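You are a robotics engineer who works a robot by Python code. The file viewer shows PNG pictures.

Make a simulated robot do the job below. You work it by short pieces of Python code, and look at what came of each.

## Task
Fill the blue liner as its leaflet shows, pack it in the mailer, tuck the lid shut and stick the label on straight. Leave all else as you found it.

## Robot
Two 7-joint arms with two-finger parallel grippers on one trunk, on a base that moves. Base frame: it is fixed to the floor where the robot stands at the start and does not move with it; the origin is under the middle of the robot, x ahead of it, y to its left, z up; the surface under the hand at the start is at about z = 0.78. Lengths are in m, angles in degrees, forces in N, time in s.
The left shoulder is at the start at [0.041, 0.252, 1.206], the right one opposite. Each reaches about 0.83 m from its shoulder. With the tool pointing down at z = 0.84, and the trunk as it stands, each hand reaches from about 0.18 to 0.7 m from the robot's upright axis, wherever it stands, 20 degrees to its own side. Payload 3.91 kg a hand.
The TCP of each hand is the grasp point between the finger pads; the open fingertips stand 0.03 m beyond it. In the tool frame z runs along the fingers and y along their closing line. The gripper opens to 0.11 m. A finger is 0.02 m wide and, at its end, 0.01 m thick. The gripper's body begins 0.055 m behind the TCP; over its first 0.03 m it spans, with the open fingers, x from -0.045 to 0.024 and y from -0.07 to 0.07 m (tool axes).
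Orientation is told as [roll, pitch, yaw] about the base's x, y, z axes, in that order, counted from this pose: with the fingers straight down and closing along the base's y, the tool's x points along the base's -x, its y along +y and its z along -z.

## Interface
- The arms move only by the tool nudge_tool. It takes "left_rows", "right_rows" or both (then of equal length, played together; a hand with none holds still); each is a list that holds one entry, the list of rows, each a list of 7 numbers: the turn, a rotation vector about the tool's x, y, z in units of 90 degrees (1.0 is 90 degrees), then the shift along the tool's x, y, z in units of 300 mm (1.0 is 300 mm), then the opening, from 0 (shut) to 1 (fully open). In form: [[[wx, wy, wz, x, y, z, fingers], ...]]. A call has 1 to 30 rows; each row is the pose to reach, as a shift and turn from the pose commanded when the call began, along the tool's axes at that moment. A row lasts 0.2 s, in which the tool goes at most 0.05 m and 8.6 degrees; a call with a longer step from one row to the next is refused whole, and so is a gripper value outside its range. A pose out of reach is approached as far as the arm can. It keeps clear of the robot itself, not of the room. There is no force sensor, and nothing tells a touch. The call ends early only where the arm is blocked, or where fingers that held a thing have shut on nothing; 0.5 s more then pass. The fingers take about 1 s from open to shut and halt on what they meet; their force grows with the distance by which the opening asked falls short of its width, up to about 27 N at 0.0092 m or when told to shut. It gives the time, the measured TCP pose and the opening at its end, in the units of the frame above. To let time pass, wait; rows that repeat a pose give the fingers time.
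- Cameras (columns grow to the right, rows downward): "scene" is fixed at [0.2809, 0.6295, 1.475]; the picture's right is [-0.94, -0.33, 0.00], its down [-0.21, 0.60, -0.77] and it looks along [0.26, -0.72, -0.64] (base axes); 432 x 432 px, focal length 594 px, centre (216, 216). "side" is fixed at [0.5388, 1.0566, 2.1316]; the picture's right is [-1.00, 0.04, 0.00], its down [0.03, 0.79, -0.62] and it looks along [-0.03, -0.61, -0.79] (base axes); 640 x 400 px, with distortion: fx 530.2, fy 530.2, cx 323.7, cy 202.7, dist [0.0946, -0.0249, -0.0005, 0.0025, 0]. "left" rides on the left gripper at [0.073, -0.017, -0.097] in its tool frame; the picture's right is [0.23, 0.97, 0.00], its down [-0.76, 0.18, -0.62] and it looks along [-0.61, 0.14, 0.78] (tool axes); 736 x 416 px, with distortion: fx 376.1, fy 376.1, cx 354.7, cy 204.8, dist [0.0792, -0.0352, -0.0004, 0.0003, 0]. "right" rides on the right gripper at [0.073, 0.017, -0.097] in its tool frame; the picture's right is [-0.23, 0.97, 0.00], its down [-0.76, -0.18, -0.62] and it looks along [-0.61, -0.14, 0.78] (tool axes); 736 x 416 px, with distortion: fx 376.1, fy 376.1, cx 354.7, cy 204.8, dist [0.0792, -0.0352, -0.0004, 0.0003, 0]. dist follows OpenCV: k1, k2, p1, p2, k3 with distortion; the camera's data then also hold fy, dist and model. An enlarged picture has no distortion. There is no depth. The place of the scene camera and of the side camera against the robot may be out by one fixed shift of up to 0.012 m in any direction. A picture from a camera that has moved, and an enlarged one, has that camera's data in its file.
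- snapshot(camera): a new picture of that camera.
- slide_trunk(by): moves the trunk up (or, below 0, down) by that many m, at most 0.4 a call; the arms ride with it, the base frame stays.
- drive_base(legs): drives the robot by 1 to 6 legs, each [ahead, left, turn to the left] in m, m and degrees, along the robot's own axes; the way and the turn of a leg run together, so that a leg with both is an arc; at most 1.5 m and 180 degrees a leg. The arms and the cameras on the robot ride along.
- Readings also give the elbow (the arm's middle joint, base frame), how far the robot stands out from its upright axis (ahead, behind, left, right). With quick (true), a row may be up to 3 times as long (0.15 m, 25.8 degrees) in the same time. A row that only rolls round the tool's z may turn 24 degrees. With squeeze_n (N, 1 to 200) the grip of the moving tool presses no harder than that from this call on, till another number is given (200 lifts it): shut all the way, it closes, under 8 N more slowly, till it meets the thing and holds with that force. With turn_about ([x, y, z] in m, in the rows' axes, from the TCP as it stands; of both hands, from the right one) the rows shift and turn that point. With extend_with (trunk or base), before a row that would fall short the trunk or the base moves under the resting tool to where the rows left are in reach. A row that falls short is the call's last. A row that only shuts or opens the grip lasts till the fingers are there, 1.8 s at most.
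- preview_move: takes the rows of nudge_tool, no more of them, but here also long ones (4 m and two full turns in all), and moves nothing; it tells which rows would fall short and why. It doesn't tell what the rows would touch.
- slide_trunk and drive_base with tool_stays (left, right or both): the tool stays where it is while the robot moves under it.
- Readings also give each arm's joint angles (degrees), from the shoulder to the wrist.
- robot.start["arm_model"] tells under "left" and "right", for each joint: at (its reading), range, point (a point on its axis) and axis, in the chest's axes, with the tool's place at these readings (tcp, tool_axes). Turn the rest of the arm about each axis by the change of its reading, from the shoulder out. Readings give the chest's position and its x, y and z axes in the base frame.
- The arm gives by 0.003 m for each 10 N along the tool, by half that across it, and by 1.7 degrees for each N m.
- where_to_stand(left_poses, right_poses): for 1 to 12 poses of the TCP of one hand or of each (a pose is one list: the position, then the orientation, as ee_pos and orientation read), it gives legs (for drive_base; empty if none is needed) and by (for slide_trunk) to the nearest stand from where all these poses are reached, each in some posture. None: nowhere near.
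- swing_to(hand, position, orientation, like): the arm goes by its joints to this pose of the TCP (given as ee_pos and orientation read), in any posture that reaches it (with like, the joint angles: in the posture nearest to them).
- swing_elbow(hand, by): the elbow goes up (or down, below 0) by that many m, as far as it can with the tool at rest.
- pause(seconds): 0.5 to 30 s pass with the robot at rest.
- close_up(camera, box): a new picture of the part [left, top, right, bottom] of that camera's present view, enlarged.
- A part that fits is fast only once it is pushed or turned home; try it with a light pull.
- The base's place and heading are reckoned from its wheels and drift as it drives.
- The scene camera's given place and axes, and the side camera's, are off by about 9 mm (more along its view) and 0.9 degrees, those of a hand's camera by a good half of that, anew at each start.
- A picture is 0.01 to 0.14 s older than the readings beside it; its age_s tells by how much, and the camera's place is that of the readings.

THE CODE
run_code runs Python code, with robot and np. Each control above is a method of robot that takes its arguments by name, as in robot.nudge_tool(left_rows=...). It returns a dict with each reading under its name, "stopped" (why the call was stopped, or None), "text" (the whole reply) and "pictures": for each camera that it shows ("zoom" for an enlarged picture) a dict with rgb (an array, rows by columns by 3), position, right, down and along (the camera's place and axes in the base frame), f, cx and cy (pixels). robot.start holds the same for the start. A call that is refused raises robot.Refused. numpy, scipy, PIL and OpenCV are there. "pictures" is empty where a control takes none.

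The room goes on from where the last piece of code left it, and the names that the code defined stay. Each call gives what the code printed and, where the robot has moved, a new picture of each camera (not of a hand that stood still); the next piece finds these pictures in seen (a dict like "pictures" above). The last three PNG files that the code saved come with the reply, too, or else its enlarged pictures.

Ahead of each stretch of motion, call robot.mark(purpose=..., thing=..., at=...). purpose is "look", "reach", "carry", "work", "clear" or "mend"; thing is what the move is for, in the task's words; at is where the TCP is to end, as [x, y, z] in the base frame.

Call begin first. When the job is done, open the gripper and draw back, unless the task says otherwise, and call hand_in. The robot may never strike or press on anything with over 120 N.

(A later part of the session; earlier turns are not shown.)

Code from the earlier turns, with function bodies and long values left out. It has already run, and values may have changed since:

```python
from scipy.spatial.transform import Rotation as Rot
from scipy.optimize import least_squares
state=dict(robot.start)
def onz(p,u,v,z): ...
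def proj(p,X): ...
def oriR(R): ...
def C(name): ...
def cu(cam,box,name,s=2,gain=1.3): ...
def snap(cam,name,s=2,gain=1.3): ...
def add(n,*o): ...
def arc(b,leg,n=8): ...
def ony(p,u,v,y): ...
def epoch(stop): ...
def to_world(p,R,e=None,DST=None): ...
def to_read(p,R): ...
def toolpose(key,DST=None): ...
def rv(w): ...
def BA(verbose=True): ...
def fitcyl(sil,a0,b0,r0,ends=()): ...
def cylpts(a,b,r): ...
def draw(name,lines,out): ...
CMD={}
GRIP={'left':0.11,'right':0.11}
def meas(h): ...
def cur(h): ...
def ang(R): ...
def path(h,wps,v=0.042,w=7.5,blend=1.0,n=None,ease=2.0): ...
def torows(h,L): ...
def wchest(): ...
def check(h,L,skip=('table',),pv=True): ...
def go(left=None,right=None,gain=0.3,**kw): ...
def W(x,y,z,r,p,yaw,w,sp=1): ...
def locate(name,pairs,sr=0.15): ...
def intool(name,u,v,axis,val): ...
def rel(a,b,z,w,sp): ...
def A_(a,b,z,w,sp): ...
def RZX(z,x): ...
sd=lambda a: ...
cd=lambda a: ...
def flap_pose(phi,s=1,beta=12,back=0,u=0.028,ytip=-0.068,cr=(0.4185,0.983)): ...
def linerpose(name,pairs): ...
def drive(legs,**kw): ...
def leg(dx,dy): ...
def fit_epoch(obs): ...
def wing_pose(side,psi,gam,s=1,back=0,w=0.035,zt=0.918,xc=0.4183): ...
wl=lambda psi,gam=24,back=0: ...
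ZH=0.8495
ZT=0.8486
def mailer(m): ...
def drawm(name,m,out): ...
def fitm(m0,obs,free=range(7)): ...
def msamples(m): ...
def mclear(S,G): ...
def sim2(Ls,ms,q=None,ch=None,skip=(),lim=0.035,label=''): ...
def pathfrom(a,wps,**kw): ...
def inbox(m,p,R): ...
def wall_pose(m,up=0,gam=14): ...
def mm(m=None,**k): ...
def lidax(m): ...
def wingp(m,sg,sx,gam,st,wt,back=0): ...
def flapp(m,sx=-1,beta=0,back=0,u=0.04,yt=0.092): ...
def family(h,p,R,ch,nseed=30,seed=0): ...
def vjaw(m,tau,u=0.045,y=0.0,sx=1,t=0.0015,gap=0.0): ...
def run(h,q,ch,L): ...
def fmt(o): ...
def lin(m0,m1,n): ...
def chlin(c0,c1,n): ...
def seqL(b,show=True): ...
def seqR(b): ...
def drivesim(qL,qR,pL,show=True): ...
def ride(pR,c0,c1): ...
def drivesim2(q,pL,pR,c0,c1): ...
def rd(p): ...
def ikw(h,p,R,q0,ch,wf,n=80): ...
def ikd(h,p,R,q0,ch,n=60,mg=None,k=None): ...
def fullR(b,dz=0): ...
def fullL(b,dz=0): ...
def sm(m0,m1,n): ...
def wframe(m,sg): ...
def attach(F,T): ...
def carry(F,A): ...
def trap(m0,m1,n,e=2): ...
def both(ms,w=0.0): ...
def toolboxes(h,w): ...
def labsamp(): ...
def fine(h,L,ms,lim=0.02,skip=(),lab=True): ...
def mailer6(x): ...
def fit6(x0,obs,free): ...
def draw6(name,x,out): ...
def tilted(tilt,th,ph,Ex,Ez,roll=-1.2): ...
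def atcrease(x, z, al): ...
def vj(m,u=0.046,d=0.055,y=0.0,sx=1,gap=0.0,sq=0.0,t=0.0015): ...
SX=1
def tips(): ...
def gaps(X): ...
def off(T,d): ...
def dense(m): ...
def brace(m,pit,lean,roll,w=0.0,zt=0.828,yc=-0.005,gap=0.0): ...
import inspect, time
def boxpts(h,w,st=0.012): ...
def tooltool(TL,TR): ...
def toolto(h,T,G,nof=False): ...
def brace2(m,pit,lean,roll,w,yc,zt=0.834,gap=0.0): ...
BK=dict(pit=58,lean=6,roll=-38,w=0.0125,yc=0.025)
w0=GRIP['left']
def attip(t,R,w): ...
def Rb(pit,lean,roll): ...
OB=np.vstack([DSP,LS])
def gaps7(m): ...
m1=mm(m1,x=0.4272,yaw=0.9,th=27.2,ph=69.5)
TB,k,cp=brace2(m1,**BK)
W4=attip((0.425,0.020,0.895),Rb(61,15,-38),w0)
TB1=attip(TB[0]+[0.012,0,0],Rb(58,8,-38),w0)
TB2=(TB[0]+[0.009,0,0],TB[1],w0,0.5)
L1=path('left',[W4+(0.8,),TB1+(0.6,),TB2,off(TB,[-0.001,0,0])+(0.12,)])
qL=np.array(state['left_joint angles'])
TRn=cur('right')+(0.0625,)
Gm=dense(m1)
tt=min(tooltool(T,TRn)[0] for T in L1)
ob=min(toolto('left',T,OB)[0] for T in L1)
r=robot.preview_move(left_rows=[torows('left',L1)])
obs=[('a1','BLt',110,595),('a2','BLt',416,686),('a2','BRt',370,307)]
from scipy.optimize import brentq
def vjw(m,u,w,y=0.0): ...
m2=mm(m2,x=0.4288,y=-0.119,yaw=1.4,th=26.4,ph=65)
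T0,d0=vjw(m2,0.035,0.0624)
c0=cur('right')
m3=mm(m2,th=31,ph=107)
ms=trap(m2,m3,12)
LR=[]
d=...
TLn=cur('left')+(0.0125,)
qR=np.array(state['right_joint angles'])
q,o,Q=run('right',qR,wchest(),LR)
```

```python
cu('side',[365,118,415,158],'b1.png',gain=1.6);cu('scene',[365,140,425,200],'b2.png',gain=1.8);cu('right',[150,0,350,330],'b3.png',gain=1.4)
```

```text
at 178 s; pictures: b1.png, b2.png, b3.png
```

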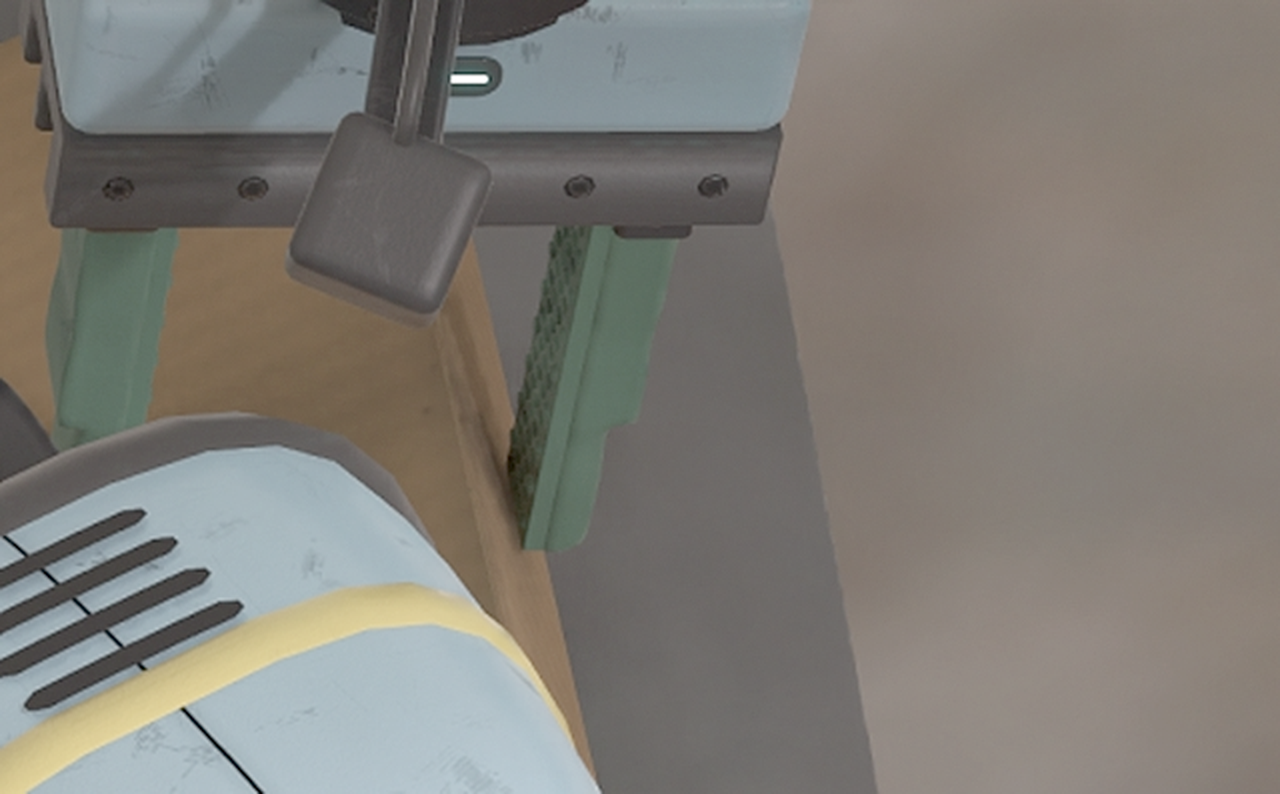

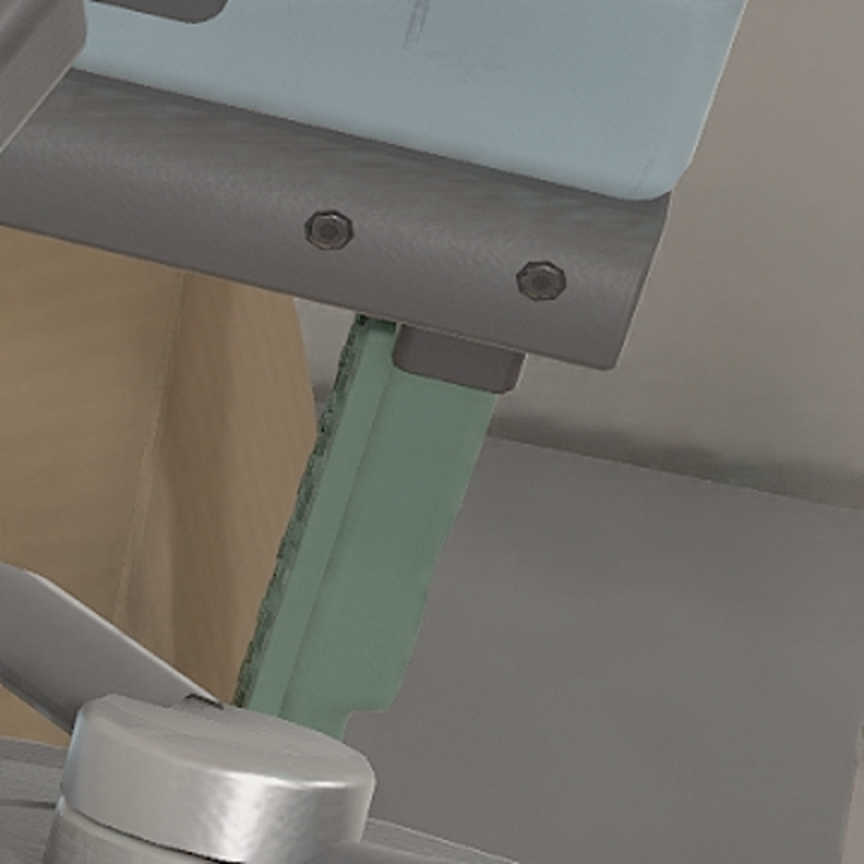

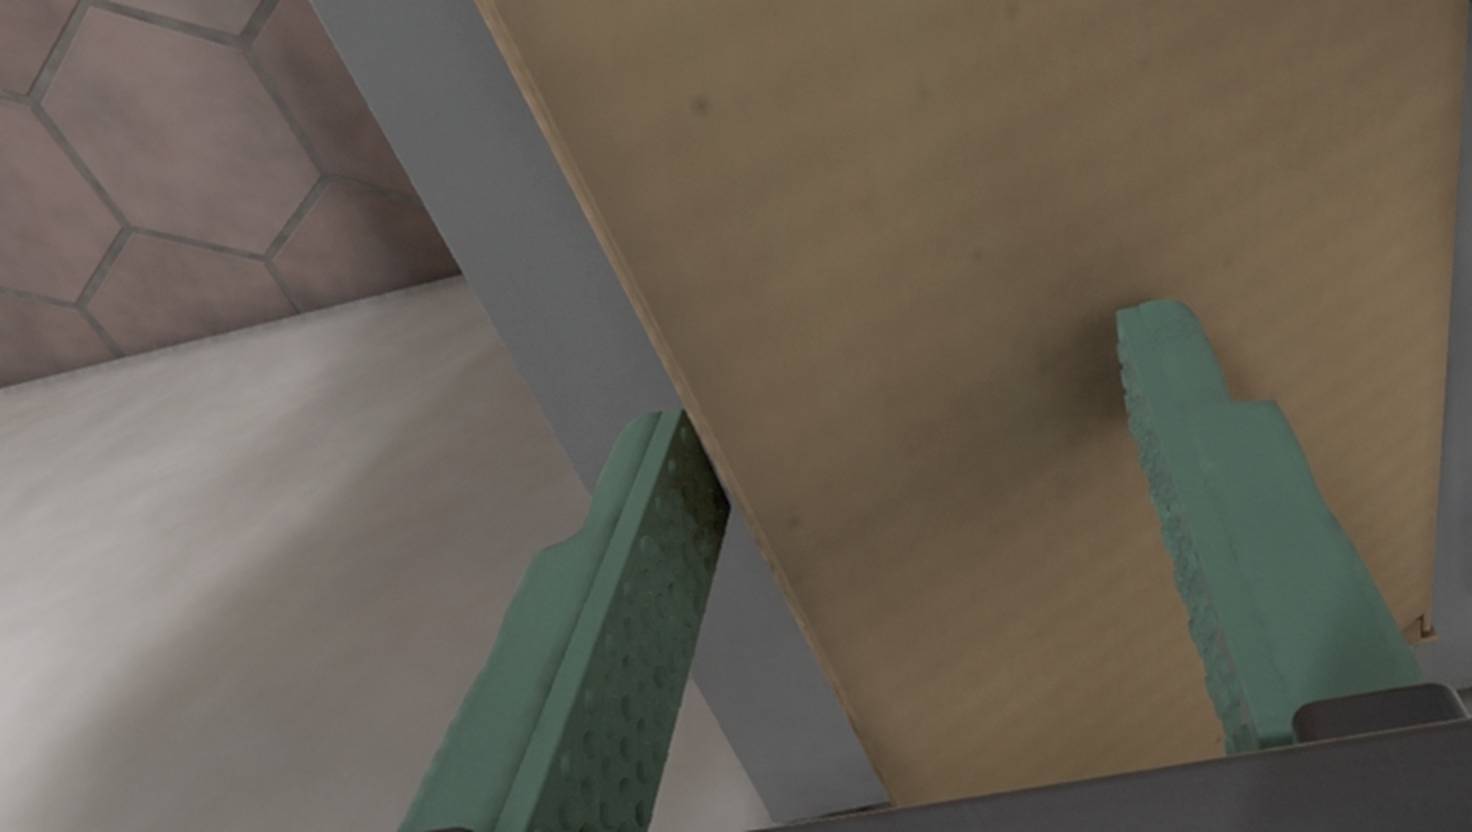

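```python
def gapv(m):
    K=mailer(m);c=(K['cL']+K['cR'])/2;h=(K['hL']+K['hR'])/2;f=(K['fL4']+K['fR4'])/2;e=K['cL']-K['cR'];e/=np.linalg.norm(e);A,Bq=tips();o_=[]
    for nm,t,o in(('near',A,f),('far',Bq,h)):
        u=(o-c)/np.linalg.norm(o-c);n=np.cross(u,e);n*=np.sign(n[2]) if nm=='far' else -np.sign(n[0]);o_.append((t-c)@n-0.0015)
    return np.array(o_)
def fitl(m0,obs,lines,free=(0,1,2,3,6),wc=(0,0)):
    m0=np.array(m0,float);free=list(free);cs={n:C(n) for n in {o[0] for o in obs+lines}}
    def res(x):
        m=m0.copy();m[free]=x;K=mailer(m);r=[]
        for n,k,u,v in obs:
            sc=np.linalg.norm(proj(cs[n],K[k]+0.001*cs[n]['right'])[0]-proj(cs[n],K[k])[0]);r+=list((proj(cs[n],K[k])[0]-[u,v])/sc)
        for n,a,b,u,v in lines:
            c=cs[n];d=onz(c,u,v,0.85)-c['position'];nn=np.cross(d,K[a]-K[b]);nn/=np.linalg.norm(nn);r.append(1000*nn@(K[a]-c['position']))
        return np.r_[r,gapv(m)*1000*np.array(wc),(m-m0)*[1,1,.001,.001,.001,.001,.001]]
    s=least_squares(res,m0[free],x_scale=np.array([.001,.001,1,1,1,1,1])[free]);m=m0.copy();m[free]=s.x
    print('res mm',s.fun[:-7].round(1),'\nmailer',m);tipinfo(m);return m
def tipinfo(m):
    s,n=lidax(m);t=0.135*s+0.062*(cd(m[6])*s+sd(m[6])*n);print('flap edge: %.1f mm inside of the wall, %.1f mm above it'%((t[0]+0.1363-0.0015)*1000,(t[2]+ZH-ZT)*1000))
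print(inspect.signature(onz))
obs=[('a2','BRt',358,310),('a2','BLt',417,688),('a4','BRt',1102,507)]
lines=[('a4','BLt','BRt',1131,20),('b1','fL4','fR4',473-6,240),('b1','fL4','fR4',598-6,785),('b1','cL','cR',441,340),('b1','cL','cR',492,590),('b2','cL','cR',186,280),('b2','cL','cR',120,600),('b3','cL','cR',497,0)]
m4=fitl(mm(m3,ph=96),obs,lines);gaps7(m4)
drawm('b1',m4,'d1.png');drawm('b2',m4,'d2.png');drawm('b3',m4,'d3.png')
```

```text
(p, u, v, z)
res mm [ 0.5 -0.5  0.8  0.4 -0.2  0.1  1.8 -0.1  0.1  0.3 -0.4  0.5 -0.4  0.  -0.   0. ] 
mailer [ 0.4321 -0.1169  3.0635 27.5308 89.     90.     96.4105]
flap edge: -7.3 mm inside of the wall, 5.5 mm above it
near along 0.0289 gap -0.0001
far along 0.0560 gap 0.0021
at 178 s; pictures: d1.png, d2.png, d3.png
```

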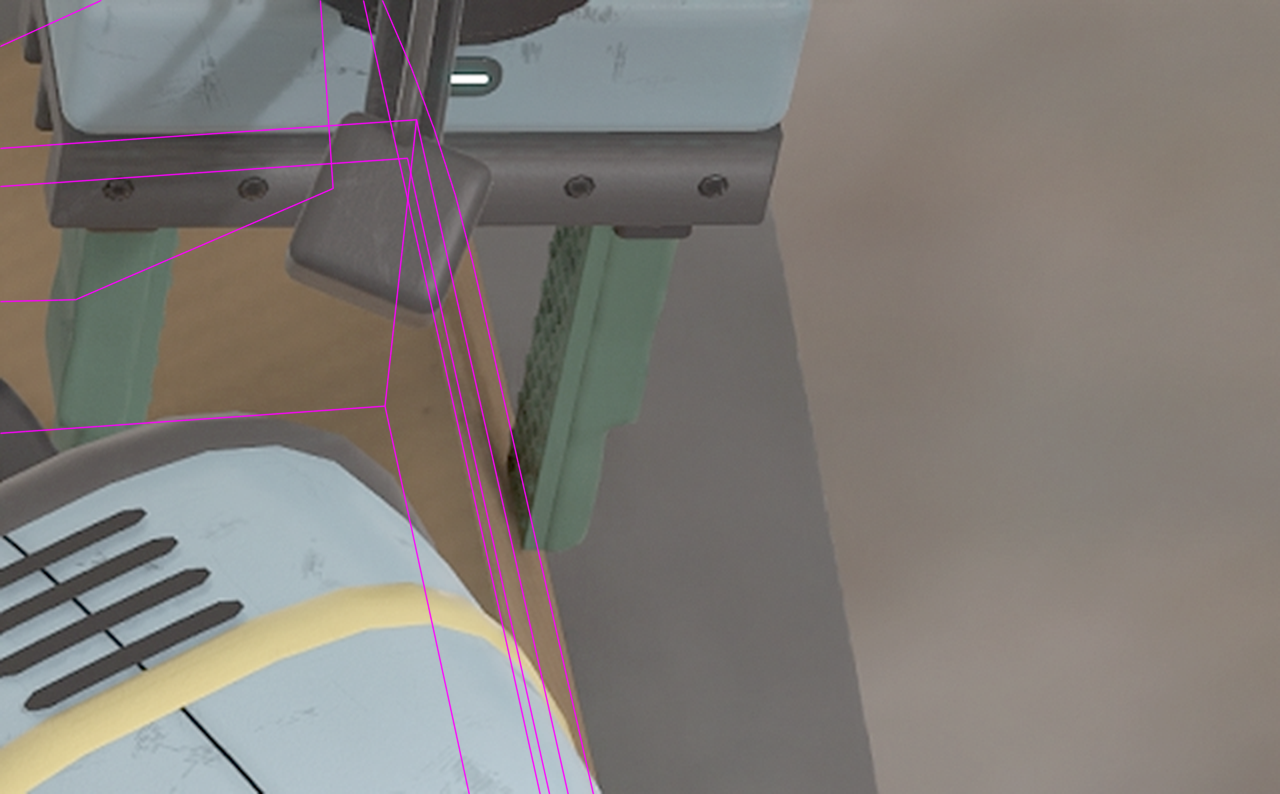

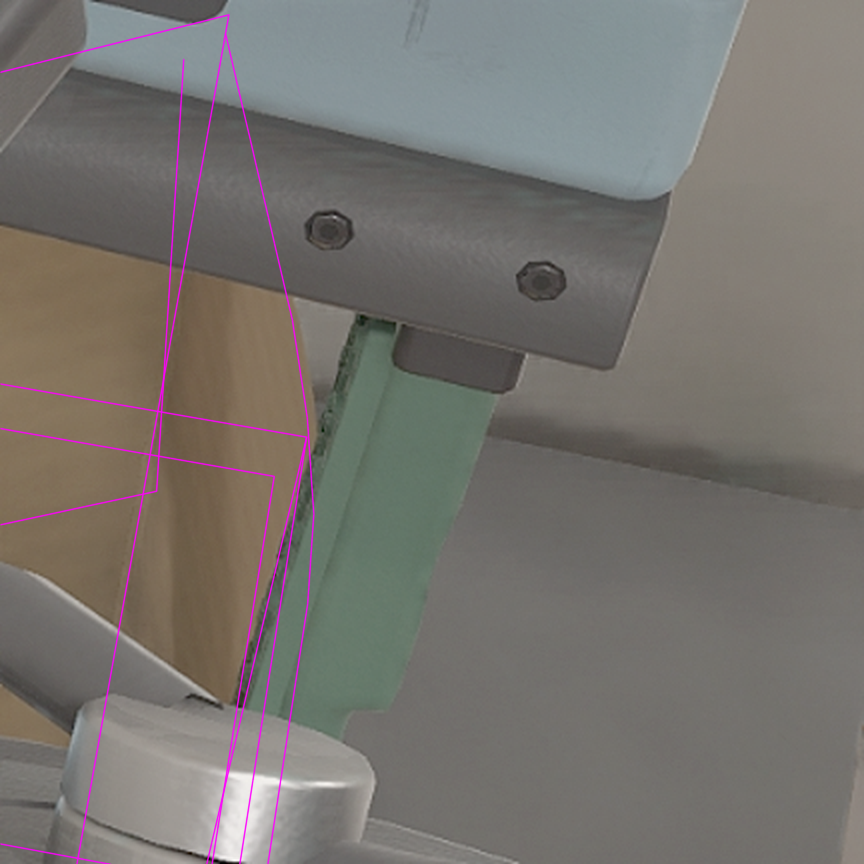

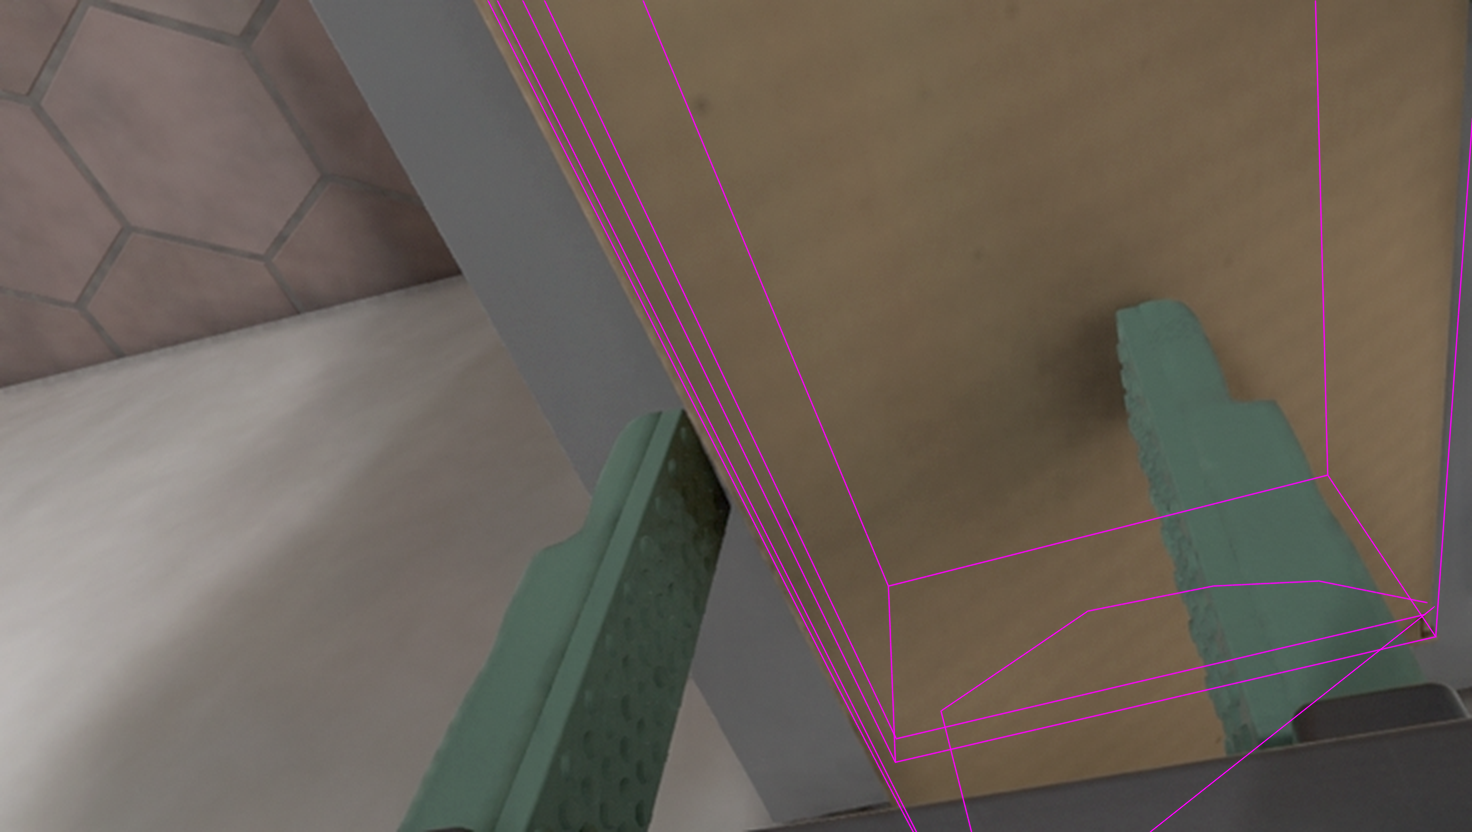

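```python
def nearA(m,u,y=-0.001):
    s,n=lidax(m);uh=cd(m[6])*s+sd(m[6])*n;no=sd(m[6])*s-cd(m[6])*n
    return inbox(m,np.array([0,y,ZH])+0.135*s+u*uh+0.0015*no,np.eye(3))[0]
def shiftabout(T,pt,d,rvd):
    Q=rv(np.radians(rvd));return (pt+d+Q@(T[0]-pt),Q@T[1])
m5=mm(m4,th=29,ph=107);dA=nearA(m5,0.030)-nearA(m4,0.030)+[0.001,0,0];print(dA)
A0=tips()[0];c0=cur('right')
T5=shiftabout(c0,A0,dA,[0,-2.0,1.0])+(GRIP['right'],)
LR=path('right',[T5],n=5)
TLn=to_world(*meas('left'))+(0.0125,);print('tt',min(tooltool(TLn,T) for T in LR),T5[0],oriR(T5[1]))
robot.mark(purpose='work',thing='front flap of the mailer lid',at=rd(LR[-1]))
go(right=LR,gain=0)
print(tips(),state['right_grip_width'],state['left_grip_width'],to_world(*meas('left'))[0])
cu('scene',[365,140,425,200],'b2.png',gain=1.8)
cu('side',[320,80,440,200],'a2.png');cu('side',[365,118,415,158],'b1.png',gain=1.6);cu('right',[150,0,350,330],'b3.png',gain=1.4)
```

```text
[0.0071 0.0003 0.0015]
tt (np.float64(0.015828467202859763), 'body') [ 0.338  -0.121   0.9196] [  6.1068  -0.0663 -87.6011]
t 178.9 right at [ 0.3364 -0.1226  0.9194] [  5.7  -0.2 -87.6] dev mm [-1.7 -1.6 -0.3] [-0.16  0.39  0.04] grip 0.0632 q [87.0, 19.2, -71.4, 72.8, -114.9, 88.9, -69.4] el [0.0258, -0.2172, 1.0952] chest [-0.1147, 0.2259, 1.2138]
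["right joints allow a turn about the tool's z of: [260.0, -100.0]"]
[array([ 0.3079, -0.1239,  0.8864]), array([ 0.3708, -0.1212,  0.8927])] 0.0632 0.0124 [ 0.4463 -0.0729  0.8577]
at 179 s; pictures: scene, right, side, a2.png, b1.png, b3.png
```

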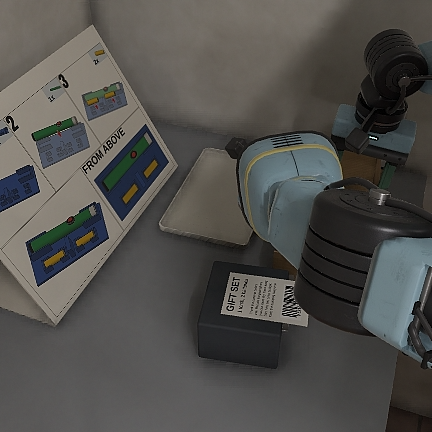

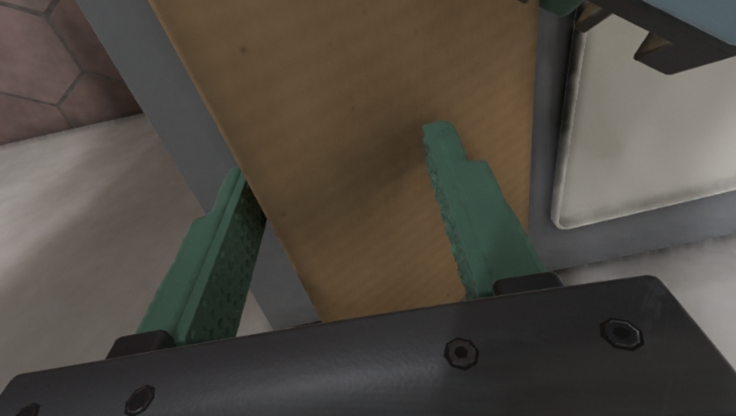

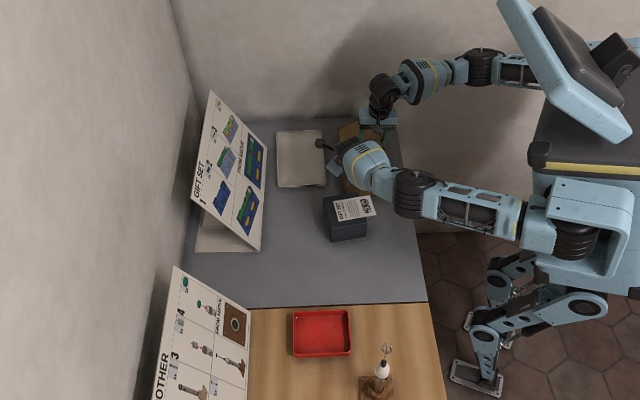

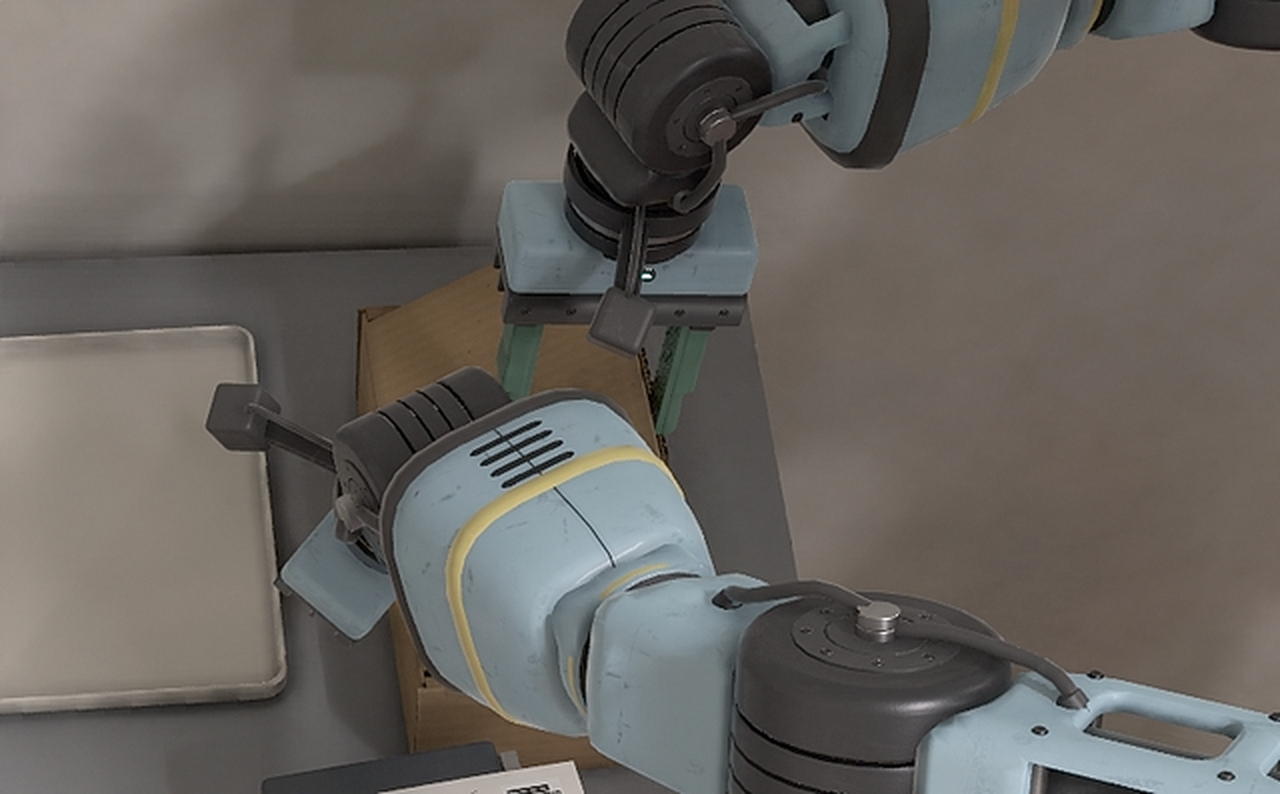

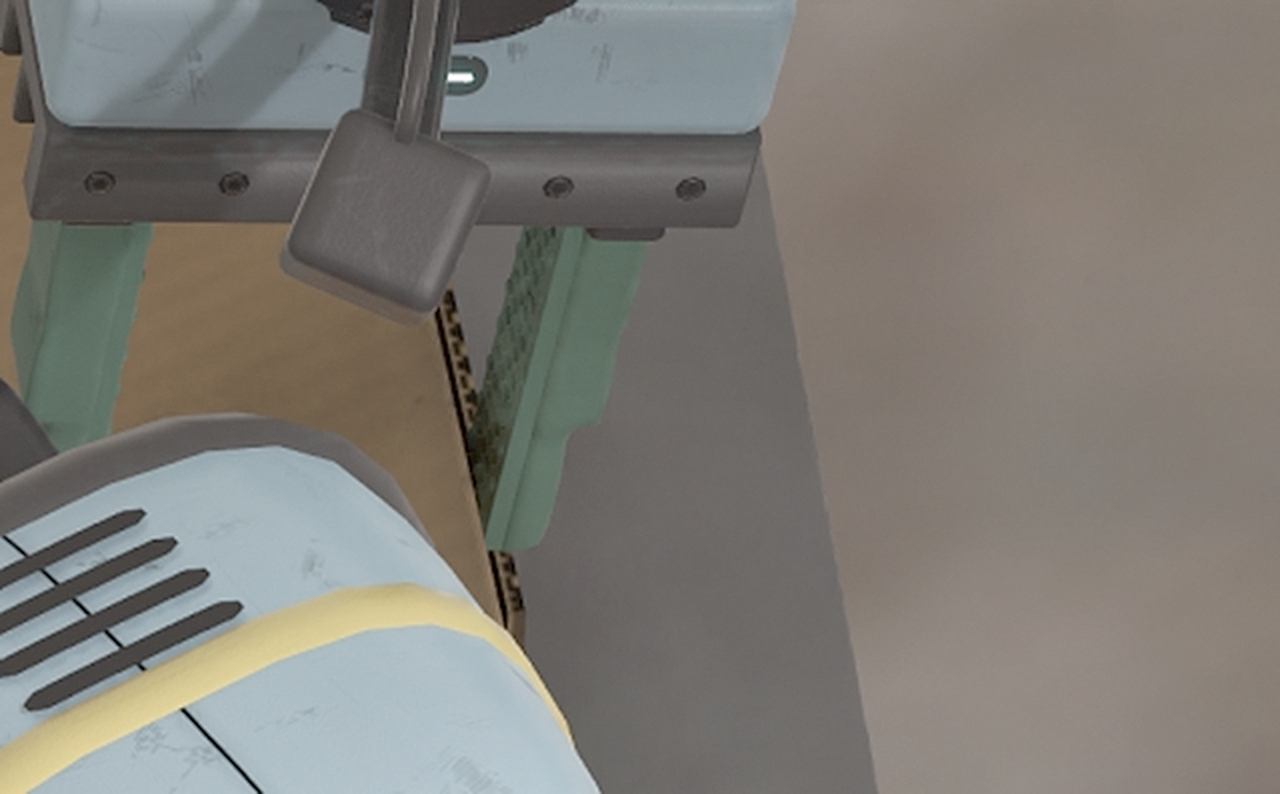

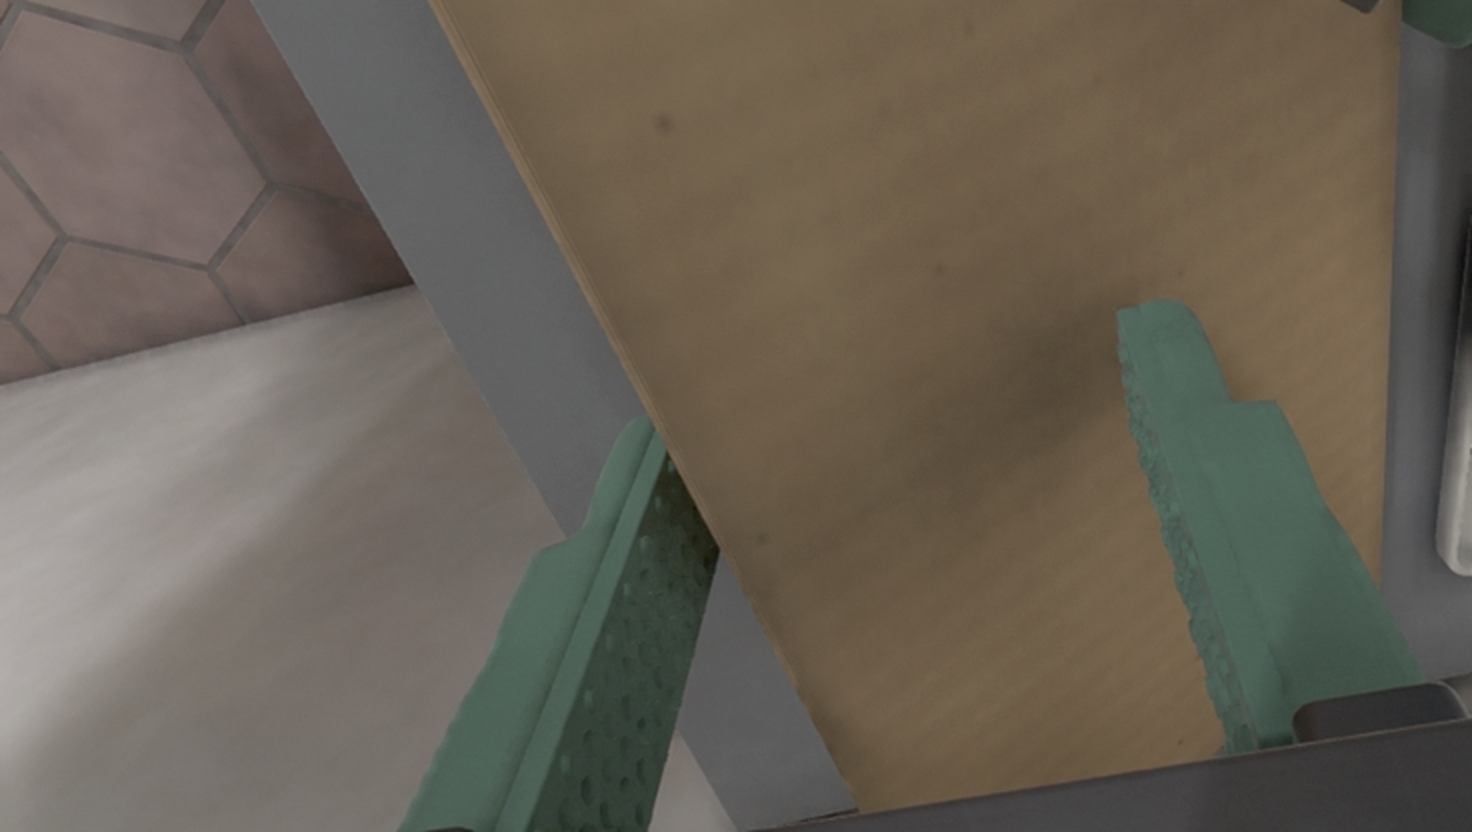

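```python
obs=[('a2','BRt',358,310),('a2','BLt',417,688)]
lines=[('b3','BLt','BRt',1404,50),('b1','FLt','FRt',454,292),('b1','FLt','FRt',524,600),('b1','cL','cR',441-6,340),('b1','cL','cR',497-6,590),('b3','cL','cR',440,0),('b3','cL','cR',866,808)]
m5=fitl(m5,obs,lines,wc=(1,0));gaps7(m5)
drawm('b1',m5,'d1.png');drawm('b2',m5,'d2.png');cu('scene',[365,140,425,200],'b2.png',gain=1.8)
```

```text
res mm [ 0.3 -0.5  0.5  0.4  0.8  0.1  0.2  0.1  0.1 -0.1 -0.4 -0.   0. ] 
mailer [  0.4323  -0.117    3.0682  28.3039  89.      90.     109.482 ]
flap edge: 6.4 mm inside of the wall, 3.6 mm above it
near along 0.0277 gap -0.0000
far along 0.0602 gap 0.0073
at 179 s; pictures: d1.png, d2.png, b2.png
```

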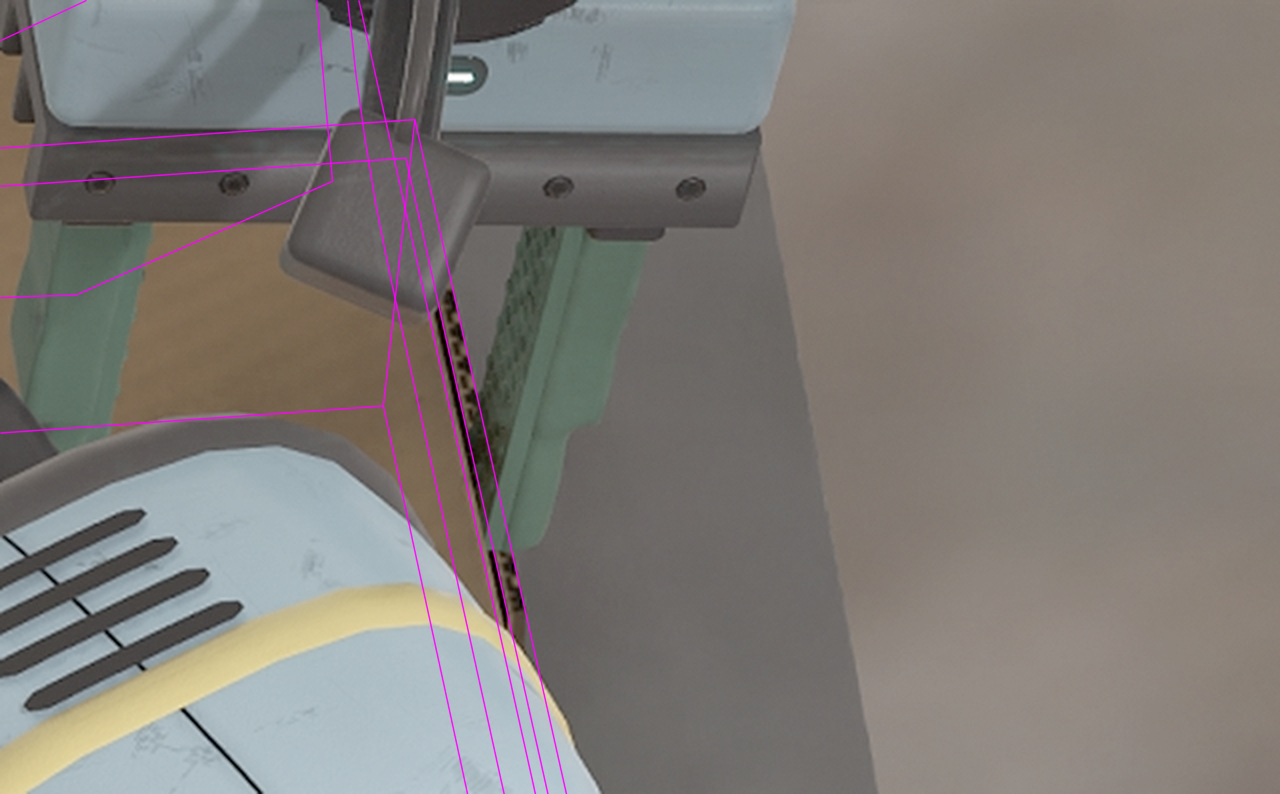

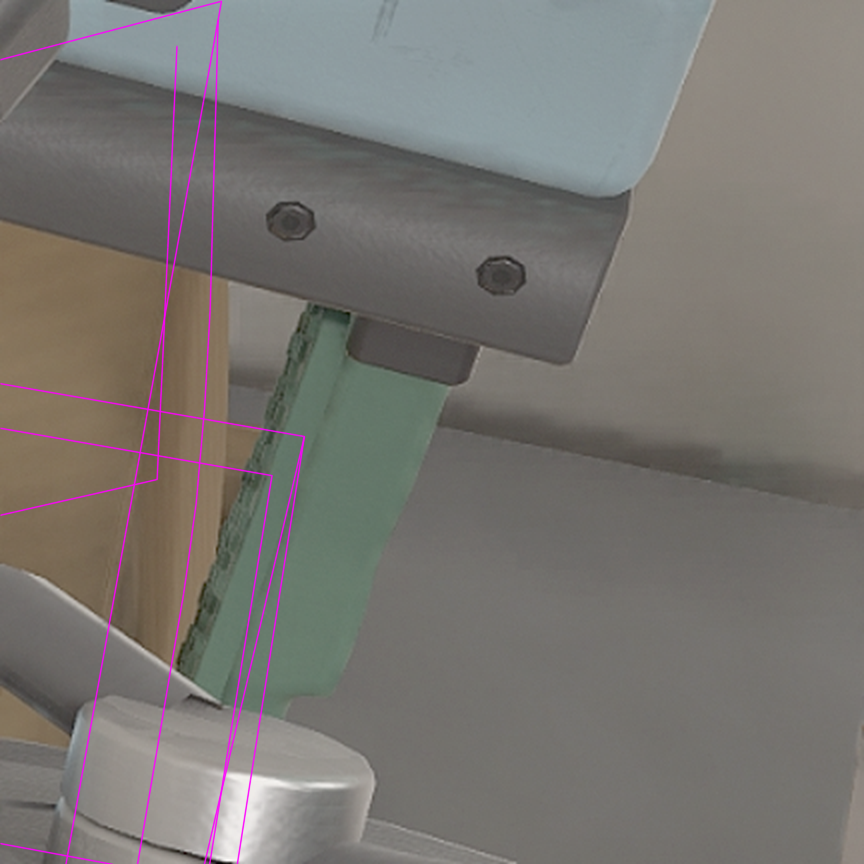

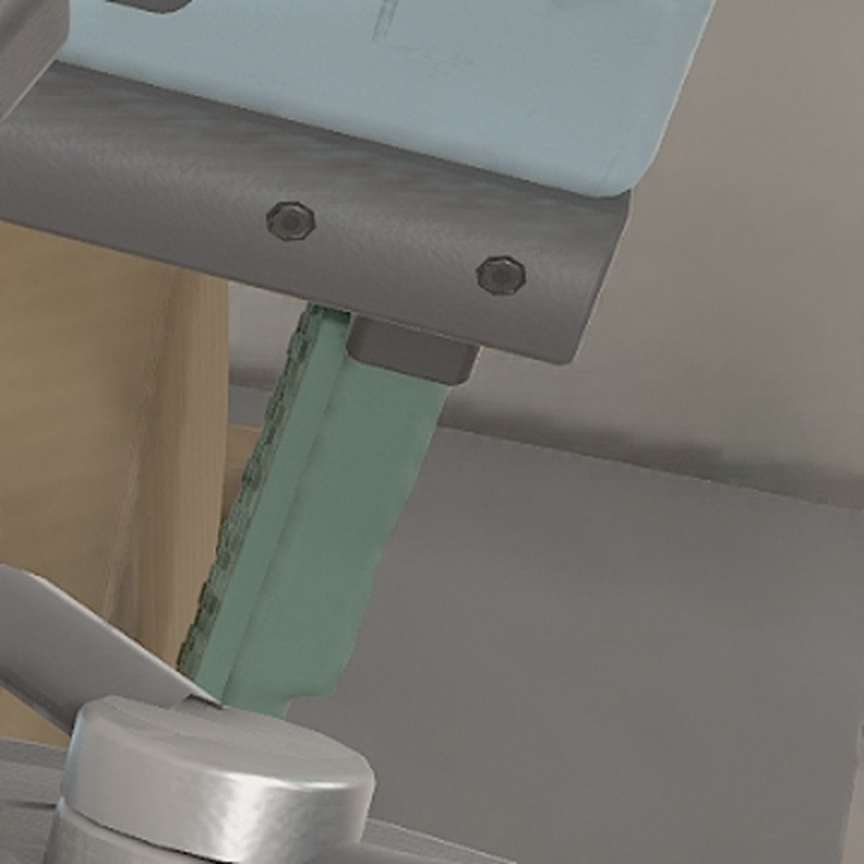

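```python
def phfor(th,g):  # flap angle for edge gap g (outer face to inner wall face)
    return brentq(lambda ph:(0.135*-cd(th)+0.062*(cd(ph)*-cd(th)+sd(ph)*-sd(th)))+0.1363-0.0015-g,60,130)
def farB(m,s_,y=-0.001):
    s,n=lidax(m);return inbox(m,np.array([0,y,ZH])+s_*s-0.0015*n,np.eye(3))[0]
c0=cur('right');Rr=c0[1];dv=to_world(*meas('right'))[0]-c0[0];print('dev',dv)
yax=Rr[:,1]*np.sign(Rr[0,1]);w_=GRIP['right']
A5=nearA(m5,0.028);wp=[]
for th,g in((25,0.0048),(21.5,0.0028)):
    m=mm(m5,th=th,ph=phfor(th,g));p=c0[0]+nearA(m,0.028)-A5;wp.append((p,Rr,w_,0.12));Bq=p+dv+0.03*Rr[:,2]+yax*0.0316
    print(th,m[6],p,'far tip allows',np.degrees(np.arctan2(Bq[2]-ZH-0.0017,m[0]-Bq[0])),'s',np.hypot(Bq[2]-ZH,m[0]-Bq[0]))
sB=0.0745
for th,w in((19.5,0.072),(17,0.088),(13,0.092)):
    m=mm(m5,th=th);p=farB(m,sB)-0.03*Rr[:,2]-yax*w/2;wp.append((p,Rr,w,0.14));print(th,p,'near tip',p+0.03*Rr[:,2]-yax*w/2)
LR=path('right',wp,blend=0.7)
for T in LR:print((T[0]+0.03*Rr[:,2]-yax*T[2]/2).round(4),(T[0]+0.03*Rr[:,2]+yax*T[2]/2).round(4),round(T[2],4),'%.3f'%tooltool(TLn,T)[0])
qR=np.array(state['right_joint angles']);q,o,Q=run('right',qR,wchest(),LR);print(q.round(0),fmt(o),o['wall']);sim2({'right':LR},m5,lim=0)
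```

```text
dev [-0.0017 -0.0016 -0.0003]
25 107.91382240196631 [ 0.3354 -0.1211  0.9125] far tip allows 28.38098924367969 s 0.0736085018102578
21.5 105.58096253602692 [ 0.3327 -0.1213  0.9048] far tip allows 21.976314435129616 s 0.07260613215937561
19.5 [ 0.3238 -0.1233  0.9018] near tip [ 0.2912 -0.1247  0.8681]
17 [ 0.3148 -0.1237  0.8979] near tip [ 0.2742 -0.1254  0.8634]
13 [ 0.3113 -0.1239  0.8927] near tip [ 0.2688 -0.1257  0.8579]
[ 0.31   -0.1222  0.8854] [ 0.3716 -0.1196  0.892 ] 0.062 0.015
[ 0.3088 -0.1223  0.882 ] [ 0.3703 -0.1197  0.8886] 0.062 0.014
[ 0.3071 -0.1224  0.8776] [ 0.3687 -0.1198  0.8842] 0.062 0.014
[ 0.3053 -0.1225  0.8732] [ 0.3671 -0.1199  0.8799] 0.0622 0.013
[ 0.2997 -0.1233  0.8703] [ 0.3652 -0.1206  0.8774] 0.0659 0.016
[ 0.2917 -0.1245  0.8682] [ 0.3631 -0.1215  0.8759] 0.0719 0.019
[ 0.2825 -0.1251  0.8657] [ 0.3622 -0.1217  0.8742] 0.0802 0.022
[ 0.274  -0.1254  0.8625] [ 0.3614 -0.1218  0.8719] 0.088 0.024
[ 0.27   -0.1256  0.8591] [ 0.3605 -0.1218  0.8688] 0.0911 0.025
[ 0.2688 -0.1257  0.8579] [ 0.3602 -0.1218  0.8677] 0.092 0.025
[  83.   23.  -72.   79. -116.   87.  -67.] jl 27 0.07361526508640003
 right 10 [  83.   23.  -72.   79. -116.   87.  -67.] el [ 0.002 -0.232  1.081] e0.000 lid -0.006@5 flap -0.003@0 arms 0.027
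at 179 s; pictures: none, as the robot has not moved
```

```python
robot.mark(purpose='work',thing='lid of the mailer',at=rd(LR[-1]))
ok=go(right=LR,gain=0)
print(tips(),state['right_grip_width'],state['left_grip_width'],to_world(*meas('left'))[0])
cu('scene',[350,130,432,212],'b2.png',gain=1.8)
cu('side',[320,80,440,200],'a2.png');snap('right','a4.png')
```

```text
t 181.1 right at [ 0.3126 -0.1248  0.895 ] [  7.3  -0.2 -87.4] dev mm [ 1.2 -1.   2.3] [-0.08 -1.23  0.23] grip 0.0918 q [83.4, 23.8, -72.1, 80.1, -116.8, 86.0, -66.8] el [-0.0007, -0.2333, 1.0809] chest [-0.1148, 0.226, 1.2137]
["right joints allow a turn about the tool's z of: [260.0, -110.0]"]
[array([ 0.2709, -0.1269,  0.8594]), array([ 0.3619, -0.1227,  0.8711])] 0.0918 0.0127 [ 0.4434 -0.0747  0.8575]
at 181 s; pictures: scene, right, left, side, b2.png, a2.png, a4.png
```

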